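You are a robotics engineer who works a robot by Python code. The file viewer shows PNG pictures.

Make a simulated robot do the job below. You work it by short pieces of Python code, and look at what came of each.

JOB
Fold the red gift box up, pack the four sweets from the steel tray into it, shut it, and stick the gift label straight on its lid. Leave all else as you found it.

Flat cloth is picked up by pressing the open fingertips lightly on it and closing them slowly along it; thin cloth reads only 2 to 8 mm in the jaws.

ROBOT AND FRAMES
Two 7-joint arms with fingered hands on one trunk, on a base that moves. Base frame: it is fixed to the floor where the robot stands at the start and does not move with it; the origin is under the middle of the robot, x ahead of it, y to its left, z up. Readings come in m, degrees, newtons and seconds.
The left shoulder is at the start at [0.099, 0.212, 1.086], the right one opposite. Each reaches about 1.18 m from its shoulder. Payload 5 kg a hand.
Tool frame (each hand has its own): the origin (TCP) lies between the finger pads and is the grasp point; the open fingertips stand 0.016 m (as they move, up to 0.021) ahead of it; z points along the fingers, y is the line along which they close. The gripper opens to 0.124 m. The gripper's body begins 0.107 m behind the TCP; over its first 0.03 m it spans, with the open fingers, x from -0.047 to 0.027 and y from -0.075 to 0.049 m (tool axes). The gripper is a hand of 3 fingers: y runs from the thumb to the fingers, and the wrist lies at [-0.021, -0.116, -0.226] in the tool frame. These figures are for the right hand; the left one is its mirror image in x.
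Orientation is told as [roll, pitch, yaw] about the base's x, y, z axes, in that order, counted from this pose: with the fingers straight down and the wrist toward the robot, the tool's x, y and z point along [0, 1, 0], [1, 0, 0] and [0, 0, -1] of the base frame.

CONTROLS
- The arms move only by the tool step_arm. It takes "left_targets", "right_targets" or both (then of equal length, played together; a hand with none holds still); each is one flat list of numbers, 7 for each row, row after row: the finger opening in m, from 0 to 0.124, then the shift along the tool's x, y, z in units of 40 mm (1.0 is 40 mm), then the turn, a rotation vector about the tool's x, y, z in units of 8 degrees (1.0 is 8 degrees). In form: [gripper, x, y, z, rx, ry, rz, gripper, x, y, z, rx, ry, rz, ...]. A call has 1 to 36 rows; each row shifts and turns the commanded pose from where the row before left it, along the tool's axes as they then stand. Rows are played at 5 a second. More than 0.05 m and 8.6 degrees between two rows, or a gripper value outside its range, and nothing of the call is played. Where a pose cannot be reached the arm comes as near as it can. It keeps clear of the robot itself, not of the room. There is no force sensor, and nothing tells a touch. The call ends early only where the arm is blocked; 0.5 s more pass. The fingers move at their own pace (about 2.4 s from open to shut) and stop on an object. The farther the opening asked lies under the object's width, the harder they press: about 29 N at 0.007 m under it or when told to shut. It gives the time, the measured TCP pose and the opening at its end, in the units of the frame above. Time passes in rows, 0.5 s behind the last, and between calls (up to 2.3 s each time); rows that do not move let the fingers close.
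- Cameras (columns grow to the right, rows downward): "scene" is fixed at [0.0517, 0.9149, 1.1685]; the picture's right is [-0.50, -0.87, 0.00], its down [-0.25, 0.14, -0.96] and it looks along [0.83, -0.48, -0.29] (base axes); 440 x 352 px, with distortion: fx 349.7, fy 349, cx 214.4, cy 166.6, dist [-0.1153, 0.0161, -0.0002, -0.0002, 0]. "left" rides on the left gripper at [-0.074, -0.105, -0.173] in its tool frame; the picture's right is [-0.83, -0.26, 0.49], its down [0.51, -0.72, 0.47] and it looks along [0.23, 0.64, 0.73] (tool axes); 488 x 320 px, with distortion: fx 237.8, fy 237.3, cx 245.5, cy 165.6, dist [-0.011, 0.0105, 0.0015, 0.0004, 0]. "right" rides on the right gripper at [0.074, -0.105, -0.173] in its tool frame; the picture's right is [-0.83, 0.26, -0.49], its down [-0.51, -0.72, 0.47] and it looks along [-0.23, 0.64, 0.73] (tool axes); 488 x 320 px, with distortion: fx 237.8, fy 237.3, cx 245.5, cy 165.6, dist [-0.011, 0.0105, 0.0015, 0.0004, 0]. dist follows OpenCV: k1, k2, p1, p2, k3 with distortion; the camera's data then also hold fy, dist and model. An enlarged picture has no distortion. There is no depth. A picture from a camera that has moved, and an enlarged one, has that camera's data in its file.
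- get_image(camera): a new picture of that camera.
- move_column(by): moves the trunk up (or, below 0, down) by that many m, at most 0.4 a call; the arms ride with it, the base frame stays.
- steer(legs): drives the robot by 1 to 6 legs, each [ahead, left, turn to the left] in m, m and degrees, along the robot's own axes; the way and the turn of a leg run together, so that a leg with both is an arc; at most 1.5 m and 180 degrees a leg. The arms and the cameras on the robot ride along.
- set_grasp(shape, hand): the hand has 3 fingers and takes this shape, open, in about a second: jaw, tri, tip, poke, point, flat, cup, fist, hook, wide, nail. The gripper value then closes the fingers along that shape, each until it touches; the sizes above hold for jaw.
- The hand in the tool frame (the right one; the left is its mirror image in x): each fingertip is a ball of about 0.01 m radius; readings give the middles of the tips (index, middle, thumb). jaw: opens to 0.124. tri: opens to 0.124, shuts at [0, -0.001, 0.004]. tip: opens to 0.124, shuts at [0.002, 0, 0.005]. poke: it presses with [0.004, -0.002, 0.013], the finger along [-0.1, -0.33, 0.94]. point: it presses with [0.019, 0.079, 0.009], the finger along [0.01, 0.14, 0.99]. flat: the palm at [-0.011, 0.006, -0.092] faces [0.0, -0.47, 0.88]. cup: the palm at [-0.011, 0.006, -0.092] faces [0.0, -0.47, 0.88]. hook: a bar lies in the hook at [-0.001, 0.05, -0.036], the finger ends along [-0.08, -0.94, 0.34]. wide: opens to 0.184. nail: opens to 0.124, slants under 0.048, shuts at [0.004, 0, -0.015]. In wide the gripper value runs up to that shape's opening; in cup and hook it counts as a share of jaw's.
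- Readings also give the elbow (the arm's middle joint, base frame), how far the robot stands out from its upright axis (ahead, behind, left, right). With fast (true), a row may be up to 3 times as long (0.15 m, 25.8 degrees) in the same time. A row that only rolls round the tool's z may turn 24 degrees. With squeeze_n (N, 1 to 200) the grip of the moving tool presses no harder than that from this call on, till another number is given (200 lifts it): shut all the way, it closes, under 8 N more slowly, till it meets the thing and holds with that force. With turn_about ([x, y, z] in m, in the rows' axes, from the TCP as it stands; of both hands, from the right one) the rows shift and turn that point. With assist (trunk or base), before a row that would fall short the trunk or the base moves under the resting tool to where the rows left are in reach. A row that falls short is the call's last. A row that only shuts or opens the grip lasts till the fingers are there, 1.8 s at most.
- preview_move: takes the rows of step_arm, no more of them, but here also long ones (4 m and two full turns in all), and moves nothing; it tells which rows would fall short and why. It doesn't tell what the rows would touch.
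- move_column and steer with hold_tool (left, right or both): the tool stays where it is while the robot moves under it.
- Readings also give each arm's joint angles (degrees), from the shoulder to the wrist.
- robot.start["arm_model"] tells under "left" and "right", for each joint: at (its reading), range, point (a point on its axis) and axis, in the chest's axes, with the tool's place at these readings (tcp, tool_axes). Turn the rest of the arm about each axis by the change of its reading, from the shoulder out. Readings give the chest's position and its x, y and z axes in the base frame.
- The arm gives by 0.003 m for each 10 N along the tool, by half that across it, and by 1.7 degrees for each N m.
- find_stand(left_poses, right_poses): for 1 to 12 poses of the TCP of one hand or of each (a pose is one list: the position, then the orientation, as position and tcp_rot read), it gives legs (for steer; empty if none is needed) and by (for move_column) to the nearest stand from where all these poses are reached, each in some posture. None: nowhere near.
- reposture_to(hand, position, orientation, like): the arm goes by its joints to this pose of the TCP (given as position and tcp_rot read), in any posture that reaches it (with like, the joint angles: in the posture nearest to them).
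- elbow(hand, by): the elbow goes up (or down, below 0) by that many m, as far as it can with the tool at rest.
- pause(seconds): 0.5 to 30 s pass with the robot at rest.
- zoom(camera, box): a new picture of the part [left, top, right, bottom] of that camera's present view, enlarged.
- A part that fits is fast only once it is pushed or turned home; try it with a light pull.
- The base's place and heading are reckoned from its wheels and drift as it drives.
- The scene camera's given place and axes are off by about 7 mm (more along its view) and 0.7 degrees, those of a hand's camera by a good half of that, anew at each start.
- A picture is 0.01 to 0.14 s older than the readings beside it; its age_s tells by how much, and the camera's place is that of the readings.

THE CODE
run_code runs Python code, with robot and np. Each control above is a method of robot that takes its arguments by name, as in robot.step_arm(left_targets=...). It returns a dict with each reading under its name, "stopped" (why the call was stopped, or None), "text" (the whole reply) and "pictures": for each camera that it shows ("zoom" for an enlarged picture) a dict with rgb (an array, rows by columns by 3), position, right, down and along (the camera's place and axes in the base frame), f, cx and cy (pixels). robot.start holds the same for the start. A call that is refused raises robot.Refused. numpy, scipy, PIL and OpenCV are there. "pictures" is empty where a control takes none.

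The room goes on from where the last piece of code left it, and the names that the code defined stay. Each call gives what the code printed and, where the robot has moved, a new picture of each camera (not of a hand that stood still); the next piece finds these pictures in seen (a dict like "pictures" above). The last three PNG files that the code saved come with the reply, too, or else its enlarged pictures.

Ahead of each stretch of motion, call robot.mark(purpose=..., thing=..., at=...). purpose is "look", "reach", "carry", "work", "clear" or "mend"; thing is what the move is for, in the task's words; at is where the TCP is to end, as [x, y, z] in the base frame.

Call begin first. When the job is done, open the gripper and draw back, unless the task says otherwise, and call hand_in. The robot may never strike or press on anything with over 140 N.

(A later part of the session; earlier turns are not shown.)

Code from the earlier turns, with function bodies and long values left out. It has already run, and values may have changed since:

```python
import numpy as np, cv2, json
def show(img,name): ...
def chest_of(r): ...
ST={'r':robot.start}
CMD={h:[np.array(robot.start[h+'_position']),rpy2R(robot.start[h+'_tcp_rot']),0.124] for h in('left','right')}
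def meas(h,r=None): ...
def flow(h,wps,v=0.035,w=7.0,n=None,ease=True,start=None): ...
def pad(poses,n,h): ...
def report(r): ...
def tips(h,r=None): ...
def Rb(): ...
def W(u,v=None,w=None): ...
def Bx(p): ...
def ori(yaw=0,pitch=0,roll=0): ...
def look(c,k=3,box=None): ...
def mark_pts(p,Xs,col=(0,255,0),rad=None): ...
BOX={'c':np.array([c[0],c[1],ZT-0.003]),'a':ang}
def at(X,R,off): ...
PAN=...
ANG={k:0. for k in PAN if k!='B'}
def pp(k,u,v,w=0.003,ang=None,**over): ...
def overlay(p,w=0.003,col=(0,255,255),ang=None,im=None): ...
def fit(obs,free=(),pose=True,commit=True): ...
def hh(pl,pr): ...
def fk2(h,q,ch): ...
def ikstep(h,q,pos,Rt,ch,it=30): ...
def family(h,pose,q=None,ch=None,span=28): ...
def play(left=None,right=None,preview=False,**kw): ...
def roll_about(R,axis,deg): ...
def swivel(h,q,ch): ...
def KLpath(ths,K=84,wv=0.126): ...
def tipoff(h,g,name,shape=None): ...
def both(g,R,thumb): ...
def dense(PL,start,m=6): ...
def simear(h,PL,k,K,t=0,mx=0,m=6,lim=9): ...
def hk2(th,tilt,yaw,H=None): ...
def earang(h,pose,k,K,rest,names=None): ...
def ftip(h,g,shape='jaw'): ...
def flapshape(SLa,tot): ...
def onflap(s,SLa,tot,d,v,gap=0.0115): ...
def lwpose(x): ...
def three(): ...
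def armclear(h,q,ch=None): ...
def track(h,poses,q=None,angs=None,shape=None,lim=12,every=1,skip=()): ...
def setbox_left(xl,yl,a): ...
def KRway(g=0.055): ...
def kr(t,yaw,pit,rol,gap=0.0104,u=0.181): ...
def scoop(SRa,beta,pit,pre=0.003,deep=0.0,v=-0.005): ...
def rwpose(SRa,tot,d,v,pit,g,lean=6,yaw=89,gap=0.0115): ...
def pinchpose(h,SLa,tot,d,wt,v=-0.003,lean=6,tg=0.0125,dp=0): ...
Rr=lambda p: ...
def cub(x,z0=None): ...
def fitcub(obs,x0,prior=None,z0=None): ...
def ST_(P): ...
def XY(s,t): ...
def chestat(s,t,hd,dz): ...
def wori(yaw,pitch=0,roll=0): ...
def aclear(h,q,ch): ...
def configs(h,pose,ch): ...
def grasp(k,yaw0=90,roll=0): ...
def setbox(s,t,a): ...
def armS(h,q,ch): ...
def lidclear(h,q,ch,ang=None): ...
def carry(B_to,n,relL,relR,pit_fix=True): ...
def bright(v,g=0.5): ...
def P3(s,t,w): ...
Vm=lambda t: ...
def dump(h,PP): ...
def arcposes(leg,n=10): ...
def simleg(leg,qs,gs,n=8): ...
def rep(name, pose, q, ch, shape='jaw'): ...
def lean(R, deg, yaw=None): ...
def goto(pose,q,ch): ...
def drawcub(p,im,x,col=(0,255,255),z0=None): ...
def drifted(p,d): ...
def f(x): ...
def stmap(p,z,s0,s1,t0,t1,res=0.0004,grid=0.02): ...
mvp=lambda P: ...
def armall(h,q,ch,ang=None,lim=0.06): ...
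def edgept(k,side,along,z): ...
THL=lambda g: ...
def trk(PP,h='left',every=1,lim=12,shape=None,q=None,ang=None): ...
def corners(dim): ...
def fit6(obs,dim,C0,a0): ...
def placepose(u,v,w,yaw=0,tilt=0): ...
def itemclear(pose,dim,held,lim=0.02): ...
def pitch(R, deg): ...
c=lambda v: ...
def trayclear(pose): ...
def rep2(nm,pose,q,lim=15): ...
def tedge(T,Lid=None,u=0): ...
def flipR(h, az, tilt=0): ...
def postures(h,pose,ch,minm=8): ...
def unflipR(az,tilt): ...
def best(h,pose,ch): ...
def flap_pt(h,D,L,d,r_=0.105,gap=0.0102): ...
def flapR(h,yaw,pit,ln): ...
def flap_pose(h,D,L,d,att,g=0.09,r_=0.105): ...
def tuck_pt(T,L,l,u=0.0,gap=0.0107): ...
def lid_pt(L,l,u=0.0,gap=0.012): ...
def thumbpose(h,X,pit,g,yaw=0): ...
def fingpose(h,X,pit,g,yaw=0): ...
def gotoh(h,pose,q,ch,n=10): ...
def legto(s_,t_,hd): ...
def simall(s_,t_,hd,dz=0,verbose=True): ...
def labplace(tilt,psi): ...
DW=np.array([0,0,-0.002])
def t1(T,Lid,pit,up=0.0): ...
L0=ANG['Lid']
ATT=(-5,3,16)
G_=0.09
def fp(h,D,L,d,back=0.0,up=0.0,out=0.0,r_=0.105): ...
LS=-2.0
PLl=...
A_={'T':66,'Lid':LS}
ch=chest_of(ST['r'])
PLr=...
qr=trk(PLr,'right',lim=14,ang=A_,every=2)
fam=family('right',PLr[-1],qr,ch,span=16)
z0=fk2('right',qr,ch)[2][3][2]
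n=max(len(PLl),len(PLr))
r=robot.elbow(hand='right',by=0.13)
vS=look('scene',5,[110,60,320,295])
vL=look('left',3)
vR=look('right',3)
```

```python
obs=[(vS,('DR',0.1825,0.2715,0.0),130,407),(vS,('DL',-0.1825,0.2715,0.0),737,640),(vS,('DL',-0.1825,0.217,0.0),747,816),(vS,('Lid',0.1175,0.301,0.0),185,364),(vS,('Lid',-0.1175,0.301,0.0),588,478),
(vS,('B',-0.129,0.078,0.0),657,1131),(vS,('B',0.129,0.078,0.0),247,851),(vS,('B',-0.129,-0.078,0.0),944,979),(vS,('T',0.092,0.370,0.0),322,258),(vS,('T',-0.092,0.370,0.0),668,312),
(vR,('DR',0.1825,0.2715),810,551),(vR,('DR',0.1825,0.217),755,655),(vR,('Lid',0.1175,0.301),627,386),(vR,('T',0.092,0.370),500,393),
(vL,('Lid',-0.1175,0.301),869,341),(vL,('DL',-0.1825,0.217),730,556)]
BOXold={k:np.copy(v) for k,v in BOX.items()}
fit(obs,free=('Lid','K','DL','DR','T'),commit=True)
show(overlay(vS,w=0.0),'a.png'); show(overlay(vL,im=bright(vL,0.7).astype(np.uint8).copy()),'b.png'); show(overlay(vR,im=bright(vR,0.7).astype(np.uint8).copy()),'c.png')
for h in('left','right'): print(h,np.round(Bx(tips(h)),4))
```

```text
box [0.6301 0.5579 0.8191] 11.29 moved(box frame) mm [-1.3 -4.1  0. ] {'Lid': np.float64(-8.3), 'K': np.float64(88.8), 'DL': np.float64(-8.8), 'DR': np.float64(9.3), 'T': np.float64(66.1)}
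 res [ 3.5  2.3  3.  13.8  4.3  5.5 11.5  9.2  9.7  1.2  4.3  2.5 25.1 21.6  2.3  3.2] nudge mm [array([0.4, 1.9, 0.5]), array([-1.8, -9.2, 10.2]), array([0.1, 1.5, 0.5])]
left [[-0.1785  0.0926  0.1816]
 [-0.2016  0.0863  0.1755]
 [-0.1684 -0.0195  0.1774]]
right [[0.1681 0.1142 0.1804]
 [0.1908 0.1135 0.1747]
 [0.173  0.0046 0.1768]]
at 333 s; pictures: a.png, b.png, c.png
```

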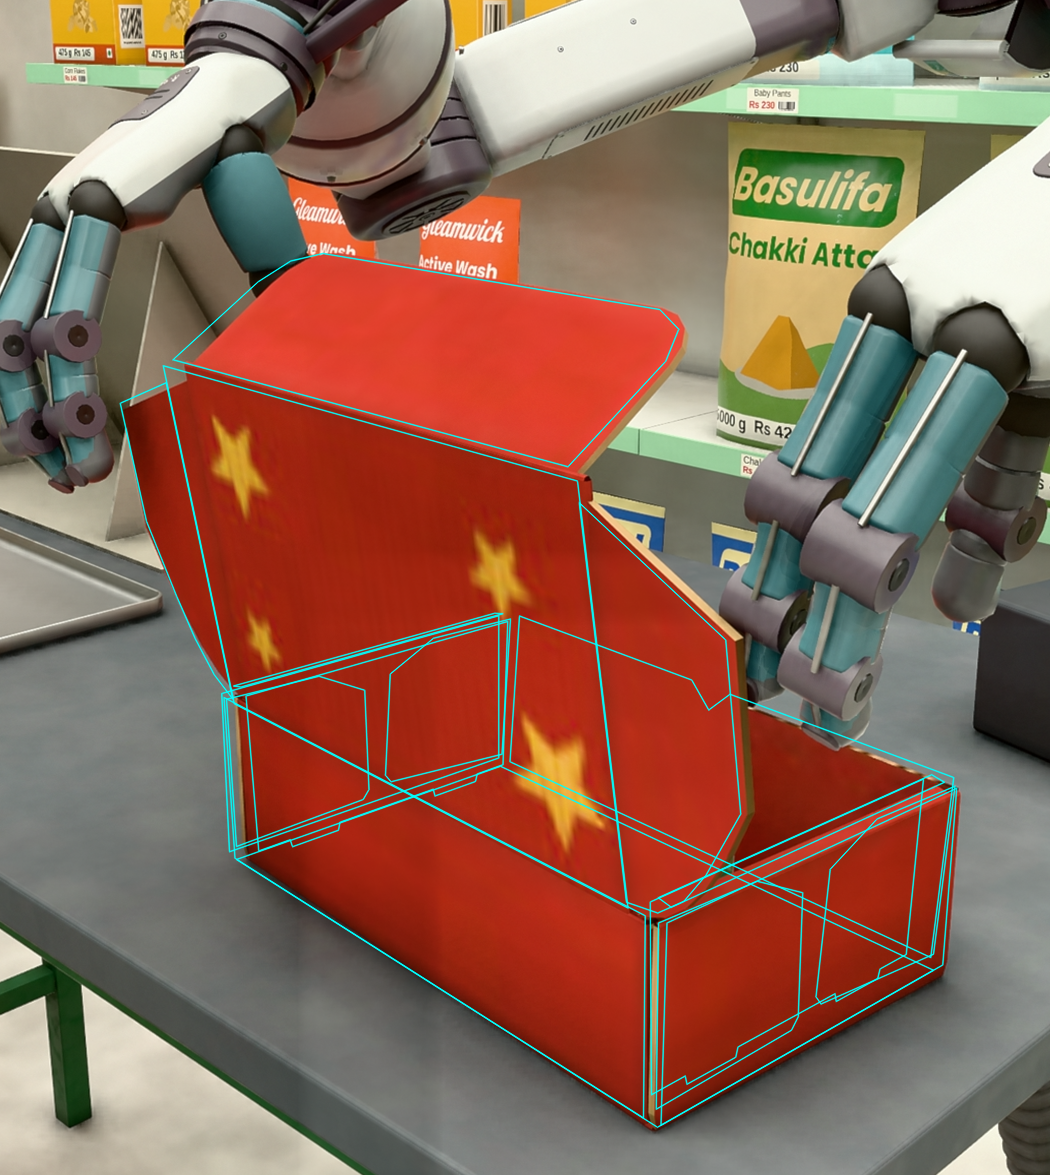

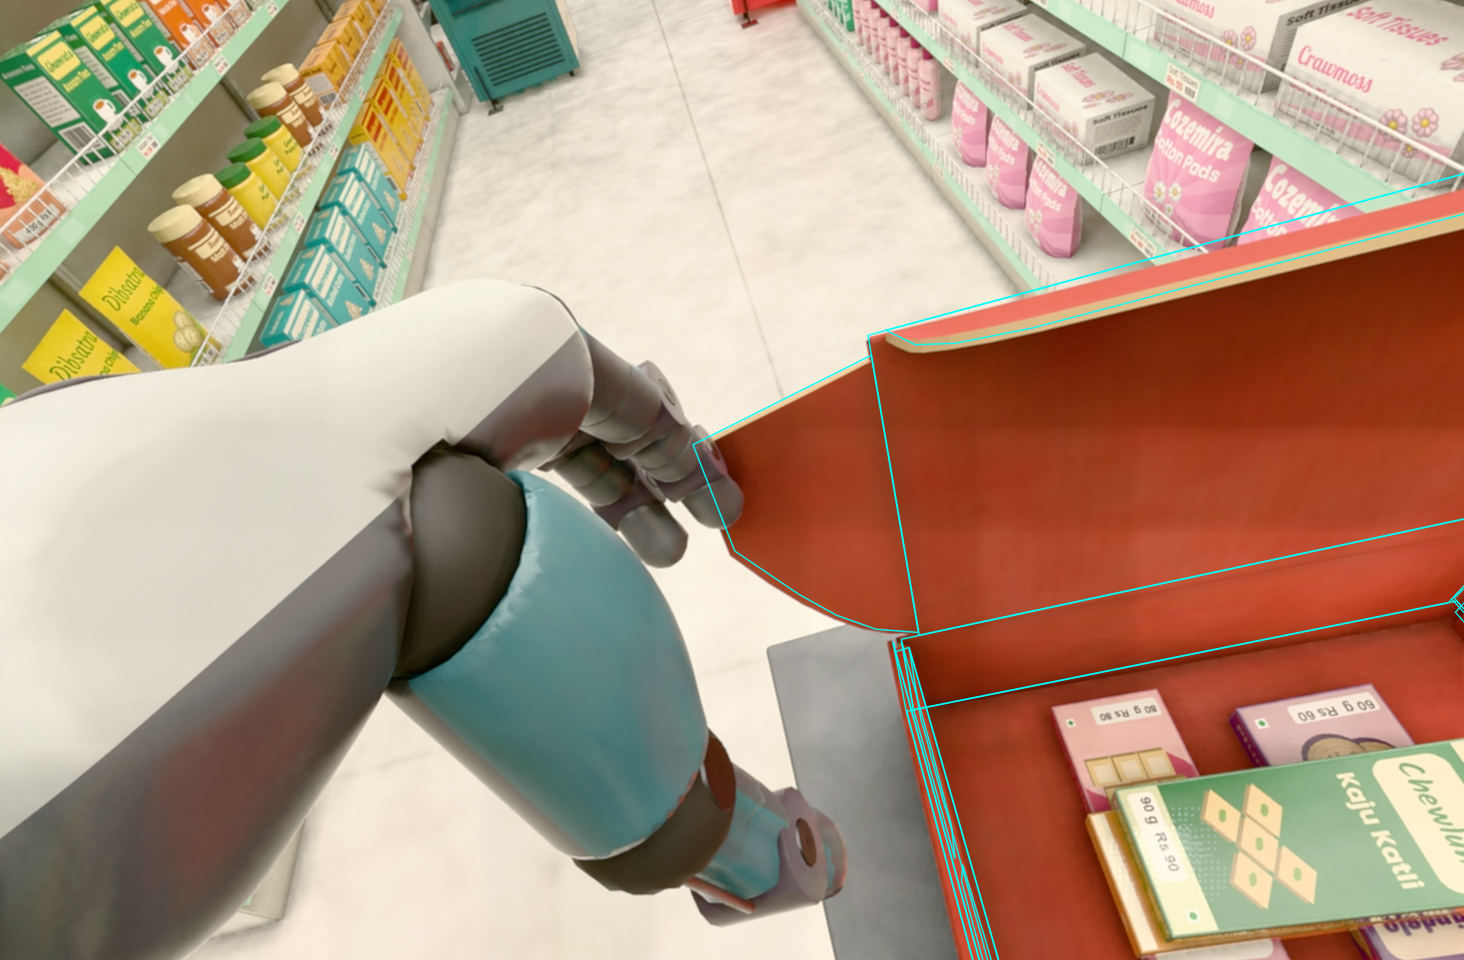

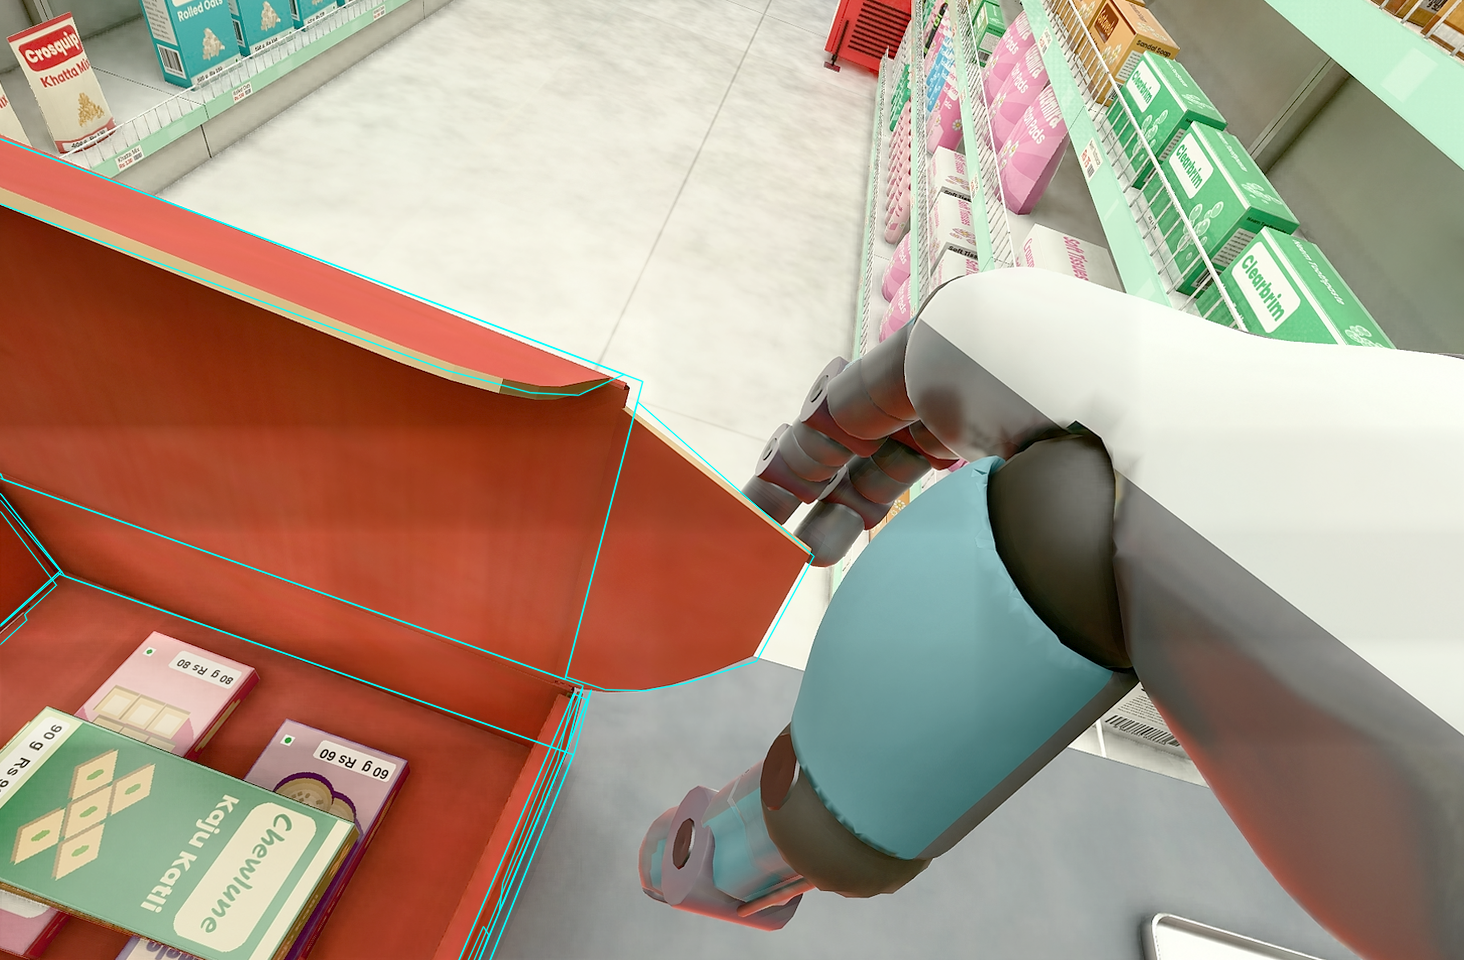

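```python
ANG.update({'DR':0,'DL':-8,'K':90,'Lid':-8})
obs=[(vS,('DR',0.1825,0.2715,0.0),130,407),(vS,('DL',-0.1825,0.2715,0.0),737,640),(vS,('DL',-0.1825,0.217,0.0),747,816),(vS,('Lid',0.1175,0.301,0.0),185,364),(vS,('Lid',-0.1175,0.301,0.0),588,478),
(vS,('B',-0.129,0.078,0.0),657,1131),(vS,('B',0.129,0.078,0.0),247,851),(vS,('B',-0.129,-0.078,0.0),944,979),
(vR,('DR',0.1825,0.2715),810,551),(vR,('DR',0.1825,0.217),755,655),(vR,('Lid',0.1175,0.301),627,386),(vR,('B',0.12,0.075),531,744),(vR,('B',-0.12,0.075),52,571),
(vL,('Lid',-0.1175,0.301),869,341),(vL,('DL',-0.1825,0.217),730,556),(vL,('B',-0.12,0.075),927,708),(vL,('B',0.12,0.075),1455,619)]
fit(obs,free=('Lid','K','DL','DR'),commit=True)
show(overlay(vS,w=0.0),'a.png'); show(overlay(vL,im=bright(vL,0.7).astype(np.uint8).copy()),'b.png'); show(overlay(vR,im=bright(vR,0.7).astype(np.uint8).copy()),'c.png')
for h in('left','right'): print(h,np.round(Bx(tips(h)),4))
```

```text
box [0.6275 0.554  0.8191] 9.88 moved(box frame) mm [-3.2 -3.3  0. ] {'Lid': np.float64(-8.4), 'K': np.float64(89.8), 'DL': np.float64(-7.8), 'DR': np.float64(2.1)}
 res [ 3.3  2.7  3.1  1.3  1.8  1.2  7.   4.2  1.7  5.6  3.3 12.7  4.2  0.9  3.7  4.   2.5] nudge mm [array([-0. , -0. ,  0.7]), array([ 0.2, -1. , -3.8]), array([-0. ,  1.1, -1.5])]
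left [[-0.1775  0.0915  0.1816]
 [-0.2004  0.0846  0.1755]
 [-0.1647 -0.0203  0.1774]]
right [[0.1684 0.1216 0.1804]
 [0.1911 0.1215 0.1747]
 [0.176  0.0122 0.1768]]
at 333 s; pictures: a.png, b.png, c.png
```

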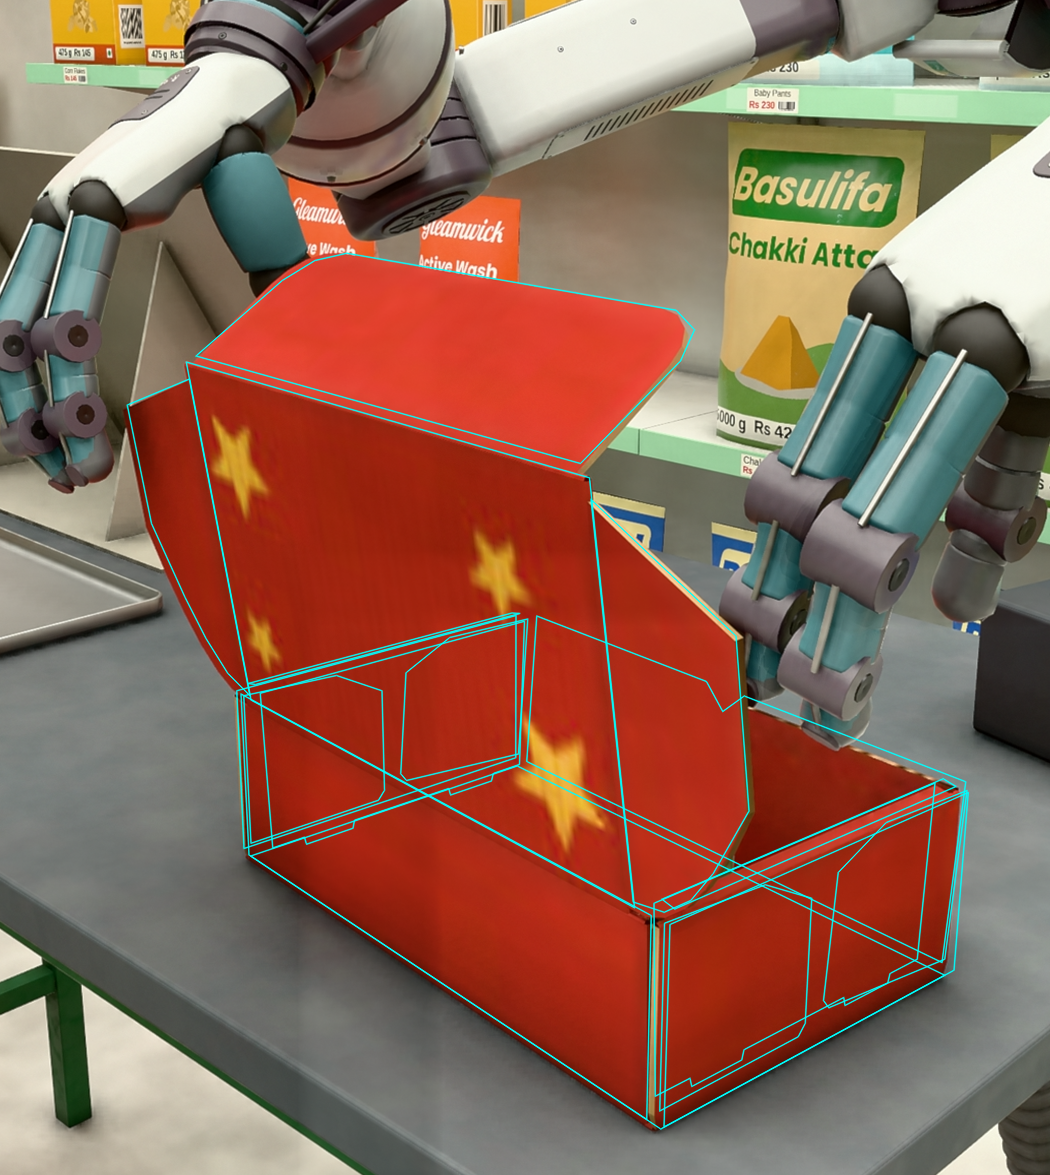

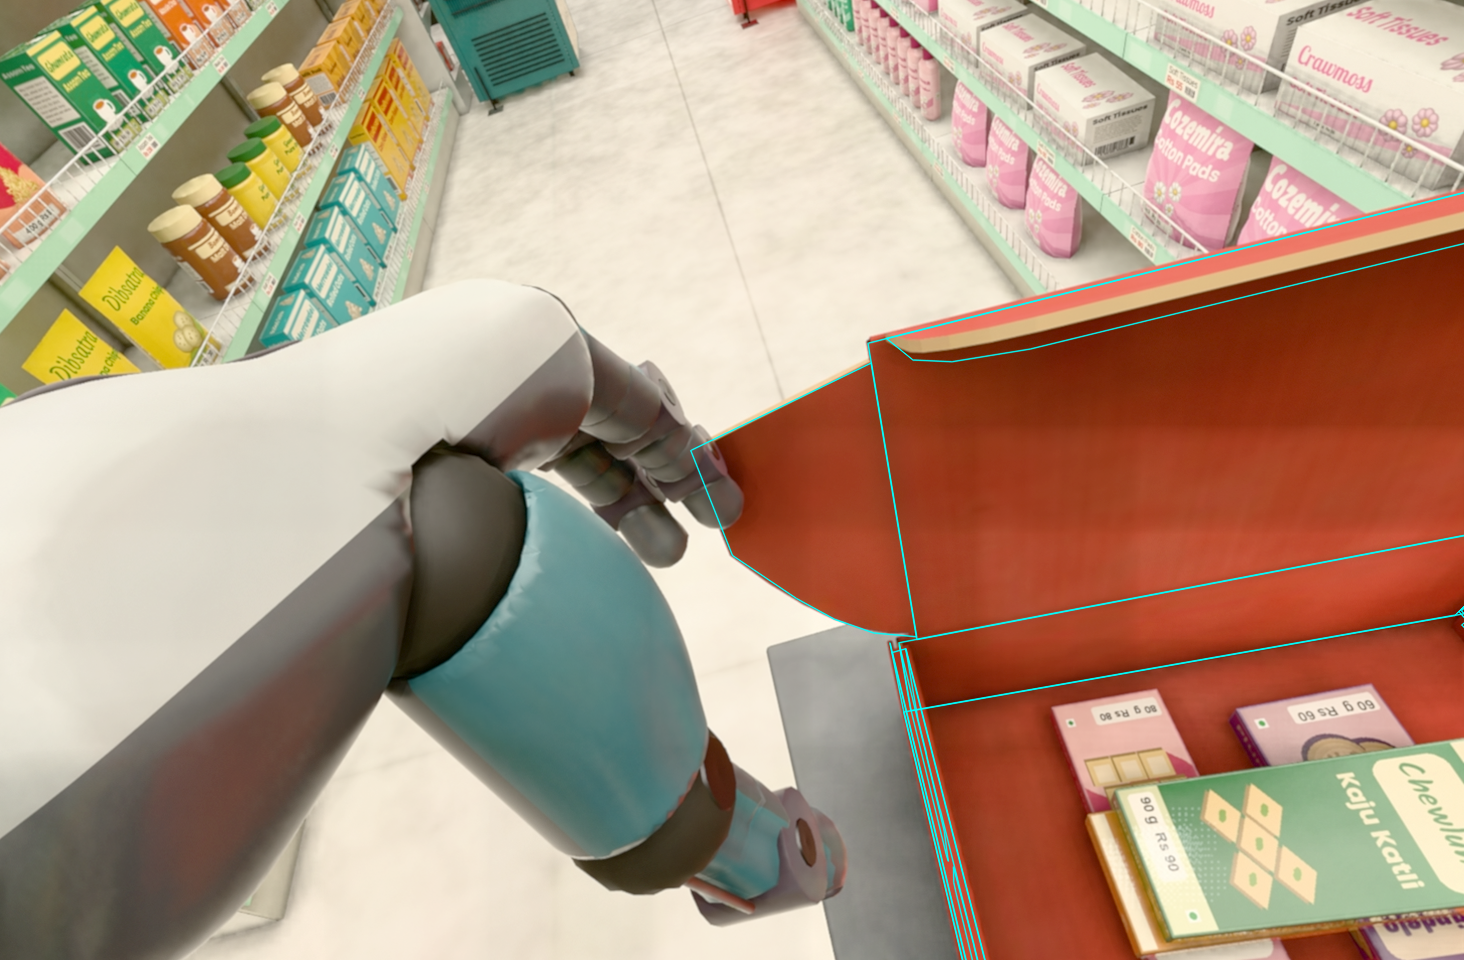

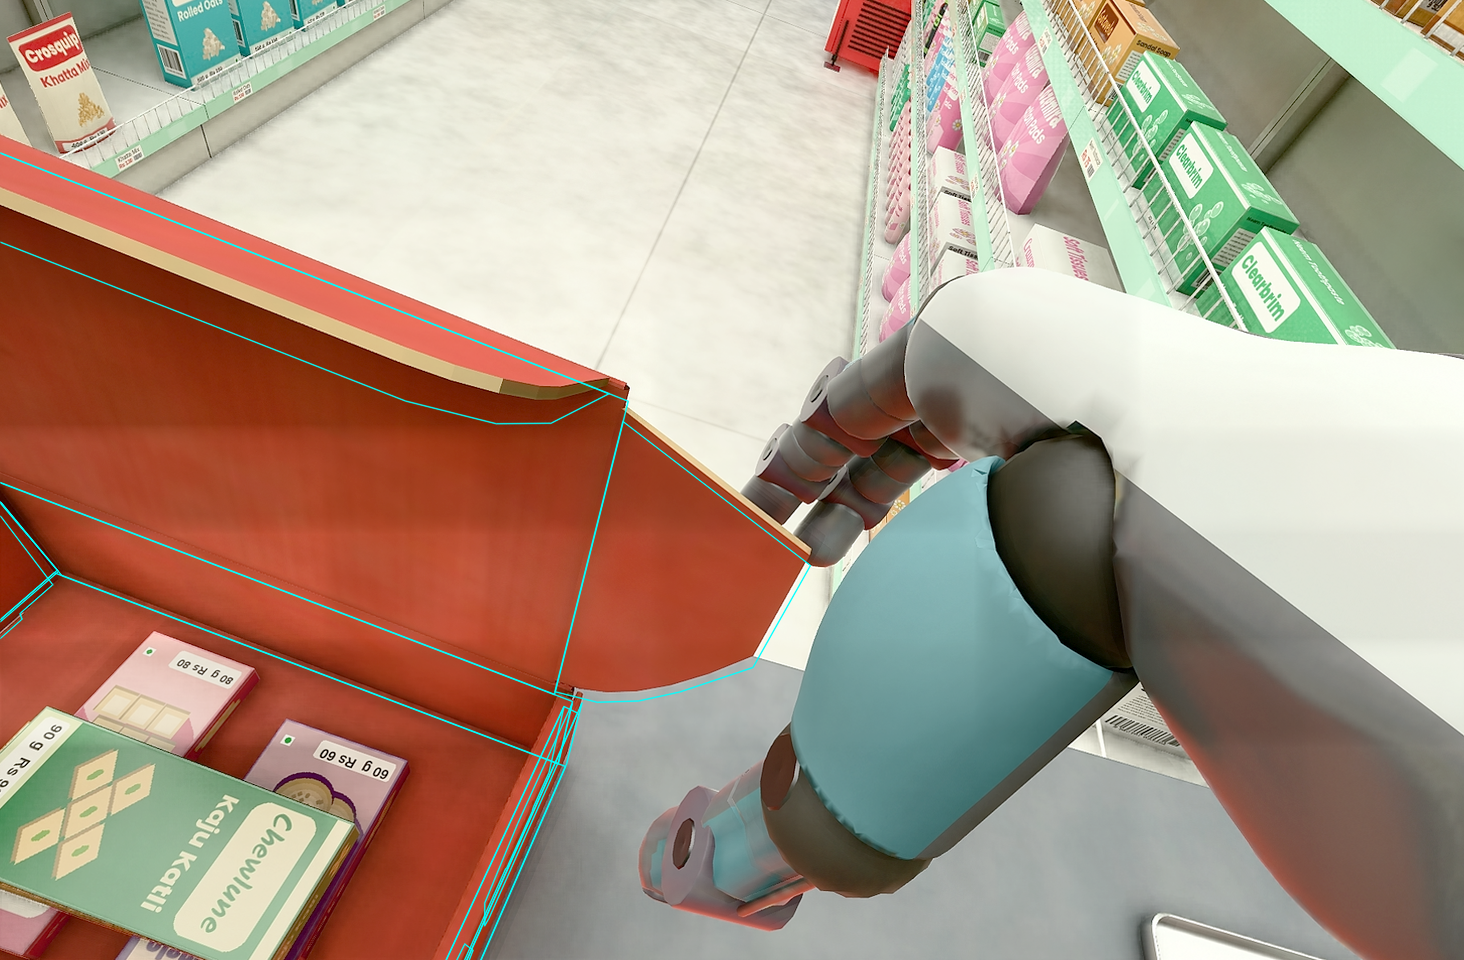

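```python
obs=[o for o in obs if not(o[0] is vR and o[1]==('B',0.12,0.075))]
fit(obs,free=('Lid','K','DL','DR'),commit=True); EU,EV=Rb()[:,0],Rb()[:,1]
def tipP(h,X,g=G_): R=flapR(h,*ATT); return (*at(W(X),R,tipoff(h,g,'idxtip')),g)
PLl=flow('left',[tipP('left',[-0.192,0.086,0.181]),tipP('left',[-0.203,0.095,0.181]),tipP('left',[-0.2,0.112,0.181]),tipP('left',[-0.176,0.112,0.181])],v=0.012,w=3)
PLr=flow('right',[tipP('right',[0.173,0.112,0.181])],n=len(PLl))
robot.mark(purpose='mend',thing='dust flaps of the lid',at=[float(x) for x in PLl[-1][0]])
r=play(PLl,PLr)
for h in('left','right'): print(h,r[h+'_fingertips'],np.round(Bx(tips(h)),4))
ANG.update({'Lid':-3,'DL':0,'DR':0,'T':63})
vS=look('scene',5,[110,60,320,295]); show(mark_pts({**vS,'rgb':overlay(vS,w=0.0)},np.vstack([tips('left'),tips('right')]),rad=0.01),'a.png')
vL=look('left',3); show(overlay(vL,im=bright(vL,0.7).astype(np.uint8).copy()),'b.png')
vR=look('right',3); show(overlay(vR,im=bright(vR,0.7).astype(np.uint8).copy()),'c.png')
```

```text
box [0.6275 0.5535 0.8191] 9.79 moved(box frame) mm [-0.1 -0.5  0. ] {'Lid': np.float64(-7.2), 'K': np.float64(88.9), 'DL': np.float64(-7.2), 'DR': np.float64(1.8)}
 res [3.9 2.8 3.  1.4 1.7 1.1 6.9 4.3 1.4 3.5 1.8 5.1 1.1 3.8 4.1 2.4] nudge mm [array([-0.1, -0.1,  0.8]), array([ 0.3, -0.5, -4.5]), array([-0. ,  0.9, -1.2])]
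t=335.8 stopped: None
  left [0.4393 0.5783 1.0018] rot [-15.9, -1.6, 105.4] w 0.0895 err mm [-1.1 -0.5  1.1] deg 0.1 elbow [0.3721, 0.0252, 1.0512] q [81.0, 38.1, -34.2, 81.6, 53.3, -72.4, 27.4]
  right [0.7919 0.6396 1.0013] rot [16.0, -1.7, 94.5] w 0.0894 err mm [-0.3  0.   0.6] deg 0.4 elbow [1.2601, 0.3254, 1.0854] q [90.6, 32.4, -57.5, 93.1, 41.1, -76.5, 65.9]
left [[-0.0093, 0.0531, 0.0048], [0.0159, 0.0537, 0.0047], [0.0001, -0.056, 0.0041]] [[-0.1762  0.1104  0.1821]
 [-0.2004  0.1088  0.1753]
 [-0.1747  0.001   0.1771]]
right [[0.0074, 0.0539, 0.0051], [-0.016, 0.0537, 0.0044], [-0.0004, -0.0556, 0.0036]] [[0.1732 0.1114 0.1809]
 [0.1958 0.1093 0.1751]
 [0.171  0.0017 0.177 ]]
at 336 s; pictures: scene, right, left, a.png, b.png, c.png
```

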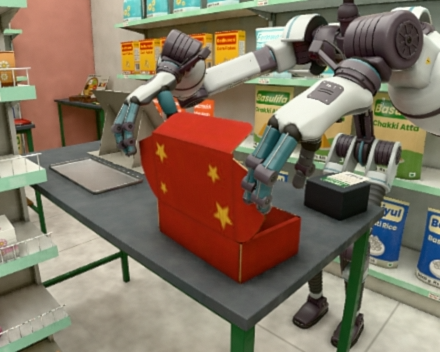

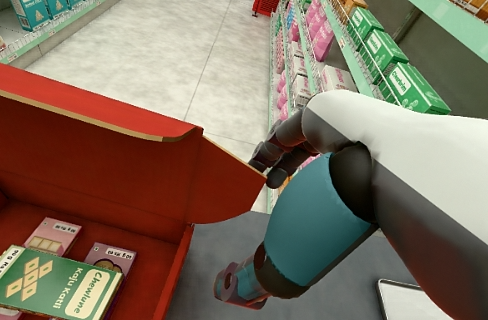

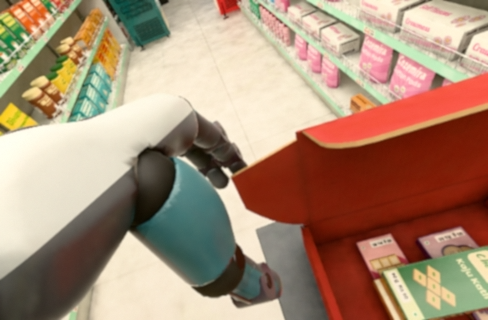

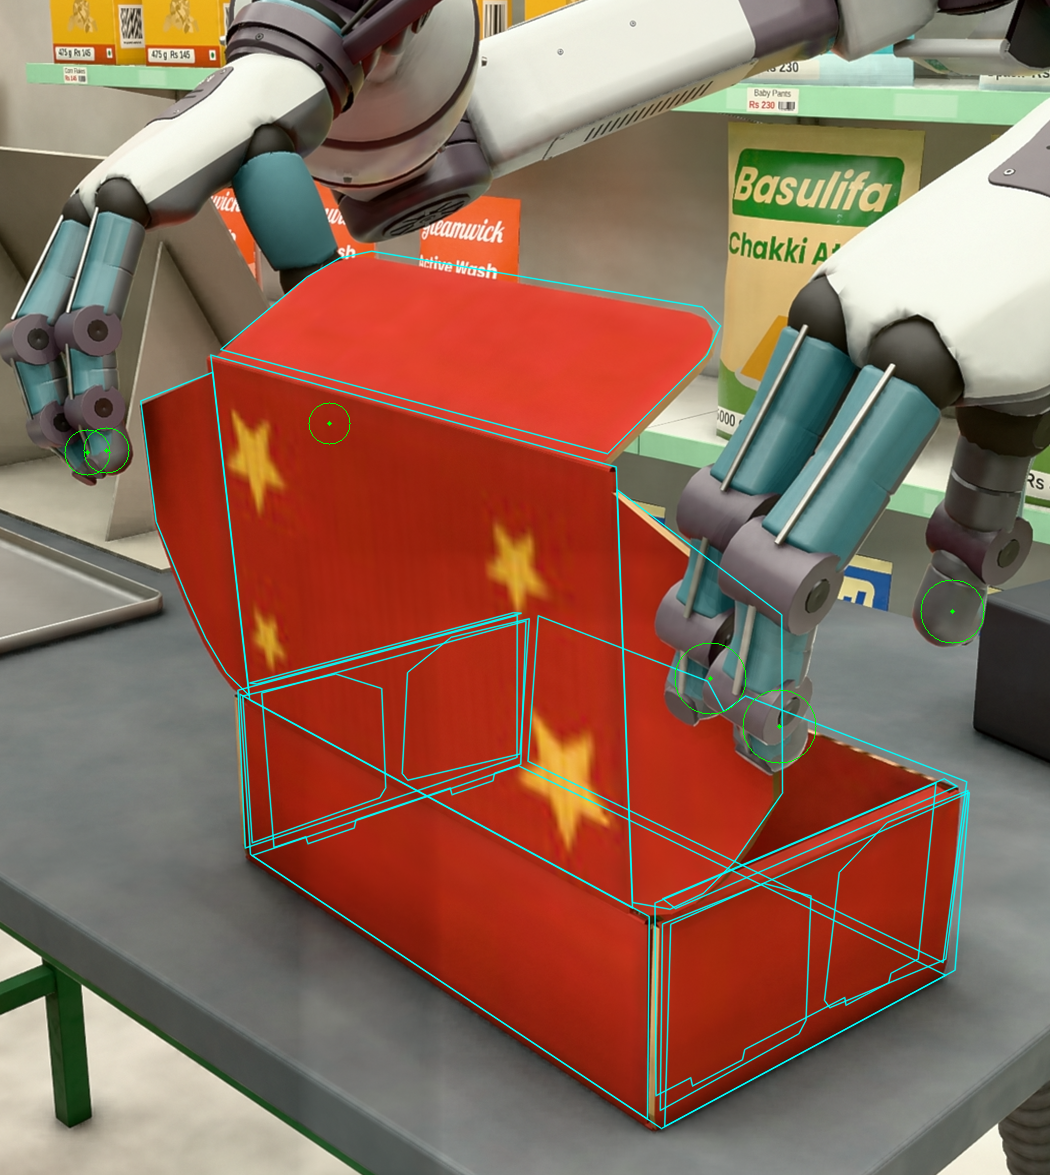

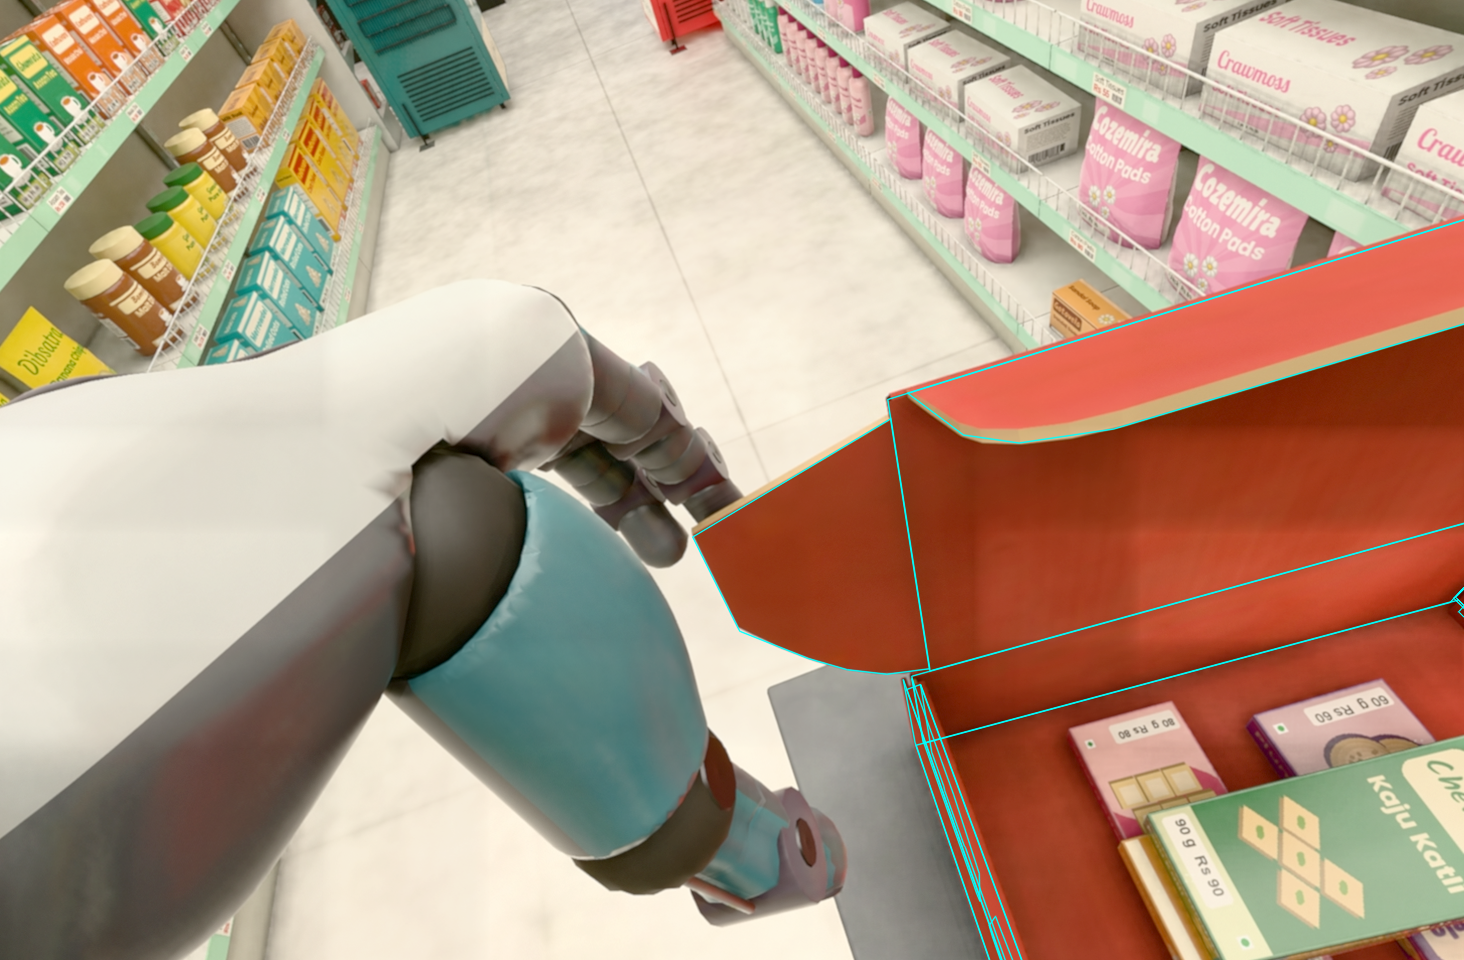

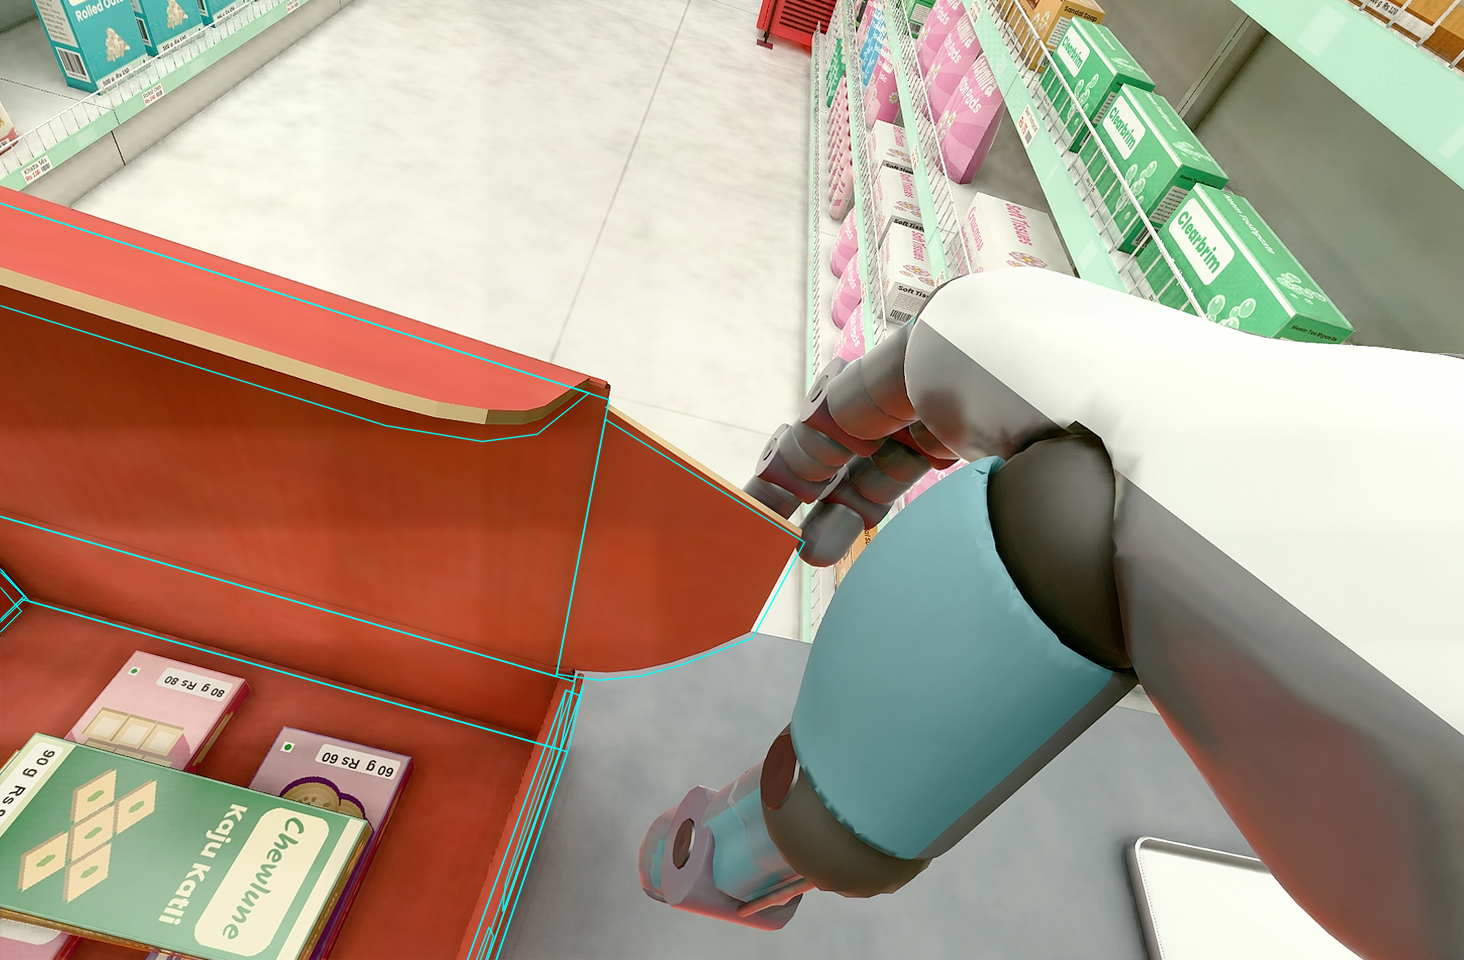

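```python
def fedge(h,D,L,r_=0.106,w=0.0015):
    k='DR' if h=='right' else 'DL'; sg=1 if h=='right' else -1
    return pp(k,sg*0.1825,0.152+r_,w,**{k:D,'Lid':L})+DW
print(fedge('right',0,-3),fedge('left',0,-3))
SG_={'right':1,'left':-1}
VB={h:np.array([SG_[h]*0.0102,-0.0064,0.004]) for h in SG_}
P={}
for h in SG_:
    R=flapR(h,*ATT); tgt=(*at(W(fedge(h,0,-3)+[SG_[h]*0.012,0.006,0]),R,VB[h]),0.0); p0=CMD[h][0]
    P[h]=flow(h,[(p0+SG_[h]*0.024*EU+0.006*EV,R,0.075),tgt],v=0.02)
    print(np.round(Bx(tgt[0]),4)); trk(P[h],h,lim=8,every=1)
r=play(P['left'],P['right'],preview=True)
```

```text
[0.1825 0.0872 0.1821] [-0.1825  0.0872  0.1821]
[0.206  0.0984 0.1833]
0 [0.358 0.441 0.182] 0.085  [ 91  33 -57  93  42 -76  65] 38 arm {'sign': 47} {}
1 [0.372 0.444 0.182] 0.075  [ 90  34 -57  93  42 -76  64] 39 arm {'sign': 44} {}
2 [0.373 0.449 0.182] 0.065  [ 91  34 -57  92  42 -75  64] 39 arm {'sign': 42} {}
3 [0.375 0.454 0.182] 0.055  [ 91  33 -57  91  43 -75  63] 40 arm {'sign': 41} {}
4 [0.376 0.46  0.182] 0.045  [ 91  33 -57  90  43 -74  63] 40 arm {'sign': 39} {}
5 [0.377 0.464 0.182] 0.035  [ 91  33 -57  89  43 -74  62] 40 arm {'sign': 38} {}
6 [0.378 0.469 0.182] 0.025  [ 92  33 -57  88  43 -74  62] 41 arm {'sign': 36} {}
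7 [0.379 0.473 0.183] 0.015  [ 92  32 -57  87  43 -74  61] 41 arm {'sign': 35} {}
8 [0.38  0.477 0.183] 0.005  [ 92  32 -57  86  43 -73  61] 41 arm {'sign': 35} {}
9 [0.38  0.479 0.183] 0.0  [ 92  32 -57  86  43 -73  61] 41 arm {'sign': 34} {}
[-0.206   0.0984  0.1833]
0 [-0.018  0.475  0.182] 0.085  [ 81  38 -34  80  54 -72  26] 42 arm {} {}
1 [-0.031  0.48   0.182] 0.075  [ 82  39 -34  79  55 -72  25] 43 arm {} {}
2 [-0.033  0.483  0.182] 0.065  [ 82  38 -34  78  55 -72  24] 43 arm {} {}
3 [-0.034  0.486  0.182] 0.055  [ 82  38 -34  77  55 -72  24] 43 arm {} {}
4 [-0.035  0.49   0.182] 0.045  [ 83  38 -34  76  55 -71  23] 43 arm {} {}
5 [-0.034  0.494  0.182] 0.035  [ 83  37 -34  75  55 -71  23] 43 arm {} {}
6 [-0.034  0.5    0.182] 0.025  [ 84  37 -34  74  55 -71  22] 43 arm {} {}
7 [-0.033  0.506  0.183] 0.015  [ 84  36 -34  73  55 -71  22] 44 arm {} {}
8 [-0.031  0.512  0.183] 0.005  [ 85  36 -35  72  54 -71  21] 44 arm {} {}
9 [-0.03   0.516  0.183] 0.0  [ 85  35 -35  71  54 -71  21] 44 arm {} {}
10 rows; every row is in reach
left fingertips at the last pose, as now bent (base frame): [[0.404, 0.671, 1.002], [0.381, 0.664, 0.995], [0.424, 0.562, 0.998]]
right fingertips at the last pose, as now bent (base frame): [[0.801, 0.738, 1.001], [0.824, 0.74, 0.994], [0.817, 0.629, 0.997]]
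at 336 s; pictures: scene
```

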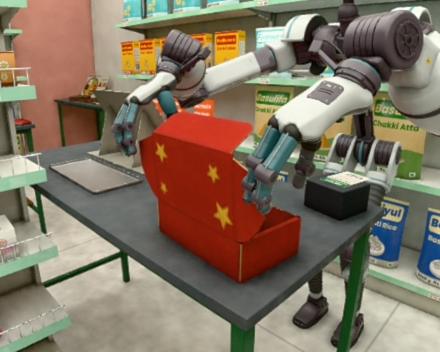

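```python
import inspect
ps=look('scene',2); pl=look('left',2); pr=look('right',2)
show(overlay(ps),'s.png'); show(overlay(pl),'l.png'); show(overlay(pr),'r.png')
for h in ['left','right']:
    print(h,np.round(Bx(tips(h)),4), [ (np.round(Bx(p[0]),4),round(p[2],3)) for p in P[h]])
print(PAN)
```

```text
left [[-0.1762  0.1104  0.1821]
 [-0.2004  0.1088  0.1753]
 [-0.1747  0.001   0.1771]] [(array([-0.1901,  0.059 ,  0.1816]), 0.085), (array([-0.204 ,  0.0628,  0.1816]), 0.075), (array([-0.2059,  0.0653,  0.1816]), 0.065), (array([-0.2072,  0.0684,  0.1817]), 0.055), (array([-0.208 ,  0.0723,  0.1819]), 0.045), (array([-0.2082,  0.0769,  0.1821]), 0.035), (array([-0.2081,  0.0822,  0.1824]), 0.025), (array([-0.2075,  0.0882,  0.1827]), 0.015), (array([-0.2066,  0.0948,  0.1831]), 0.005), (array([-0.206 ,  0.0984,  0.1833]), 0.0)]
right [[0.1732 0.1114 0.1809]
 [0.1958 0.1093 0.1751]
 [0.171  0.0017 0.177 ]] [(array([0.1872, 0.0586, 0.1816]), 0.085), (array([0.201 , 0.0628, 0.1816]), 0.075), (array([0.202 , 0.0684, 0.1816]), 0.065), (array([0.2029, 0.0739, 0.1817]), 0.055), (array([0.2038, 0.0792, 0.1819]), 0.045), (array([0.2045, 0.0841, 0.1821]), 0.035), (array([0.2051, 0.0887, 0.1824]), 0.025), (array([0.2056, 0.093 , 0.1827]), 0.015), (array([0.2059, 0.0967, 0.1831]), 0.005), (array([0.206 , 0.0984, 0.1833]), 0.0)]
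{'B': (None, None, None, [(-0.129, -0.0765), (0.129, -0.0765), (0.129, 0.0765), (-0.129, 0.0765)]), 'F': ('B', (0, -0.0765), (-1, 0, 0), [(-0.1253, -0.0765), (-0.1253, -0.1514), (-0.0112, -0.1514), (0, -0.141), (0.0112, -0.1514), (0.1253, -0.1514), (0.1253, -0.0765)]), 'K': ('B', (0, 0.0765), (1, 0, 0), [(-0.1253, 0.0765), (-0.1253, 0.152), (0.1253, 0.152), (0.1253, 0.0765)]), 'FR': ('F', (0.1253, 0), (0, -1, 0), [(0.1253, -0.08), (0.194, -0.08), (0.1975, -0.084), (0.1975, -0.1335), (0.173, -0.147), (0.1253, -0.1495)]), 'FL': ('F', (-0.1253, 0), (0, 1, 0), [(-0.1253, -0.08), (-0.194, -0.08), (-0.1975, -0.084), (-0.1975, -0.1335), (-0.173, -0.147), (-0.1253, -0.1495)]), 'KR': ('K', (0.1253, 0), (0, -1, 0), [(0.1253, 0.08), (0.194, 0.08), (0.1975, 0.084), (0.1975, 0.1335), (0.173, 0.147), (0.1253, 0.1495)]), 'KL': ('K', (-0.1253, 0), (0, 1, 0), [(-0.1253, 0.08), (-0.194, 0.08), (-0.1975, 0.084), (-0.1975, 0.1335), (-0.173, 0.147), (-0.1253, 0.1495)]), 'Lid': ('K', (0, 0.152), (1, 0, 0), [(-0.1175, 0.152), (-0.1175, 0.301), (0.1175, 0.301), (0.1175, 0.152)]), 'DR': ('Lid', (0.1175, 0), (0, -1, 0), [(0.1175, 0.154), (0.135, 0.159), (0.15, 0.171), (0.163, 0.187), (0.1825, 0.217), (0.1825, 0.2715), (0.1175, 0.294)]), 'DL': ('Lid', (-0.1175, 0), (0, 1, 0), [(-0.1175, 0.154), (-0.135, 0.159), (-0.15, 0.171), (-0.163, 0.187), (-0.1825, 0.217), (-0.1825, 0.2715), (-0.1175, 0.294)]), 'T': ('Lid', (0, 0.301), (1, 0, 0), [(-0.112, 0.301), (-0.112, 0.349), (-0.106, 0.363), (-0.092, 0.37), (0.092, 0.37), (0.106, 0.363), (0.112, 0.349), (0.112, 0.301)]), 'SR': ('B', (0.129, 0), (0, -1, 0), [(0.129, -0.078), (0.2035, -0.078), (0.2035, 0.078), (0.129, 0.078)]), 'PR': ('SR', (0.2035, 0), (0, -1, 0), [(0.2035, -0.0735), (0.2095, -0.0735), (0.2095, 0.0735), (0.2035, 0.0735)]), 'IR': ('PR', (0.2095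, 0), (0, -1, 0), [(0.2095, -0.0735), (0.2828, -0.0705), (0.2828, -0.054), (0.2865, -0.053), (0.2865, -0.028), (0.2828, -0.027), (0.2828, 0.027), (0.2865, 0.028), (0.2865, 0.053), (0.2828, 0.054), (0.2828, 0.0705), (0.2095, 0.0735)]), 'SL': ('B', (-0.129, 0), (0, 1, 0), [(-0.129, -0.078), (-0.2035, -0.078), (-0.2035, 0.078), (-0.129, 0.078)]), 'PL': ('SL', (-0.2035, 0), (0, 1, 0), [(-0.2035, -0.0735), (-0.2095, -0.0735), (-0.2095, 0.0735), (-0.2035, 0.0735)]), 'IL': ('PL', (-0.2095, 0), (0, 1, 0), [(-0.2095, -0.0735), (-0.2828, -0.0705), (-0.2828, -0.054), (-0.2865, -0.053), (-0.2865, -0.028), (-0.2828, -0.027), (-0.2828, 0.027), (-0.2865, 0.028), (-0.2865, 0.053), (-0.2828, 0.054), (-0.2828, 0.0705), (-0.2095, 0.0735)])}
at 336 s; pictures: s.png, l.png, r.png
```

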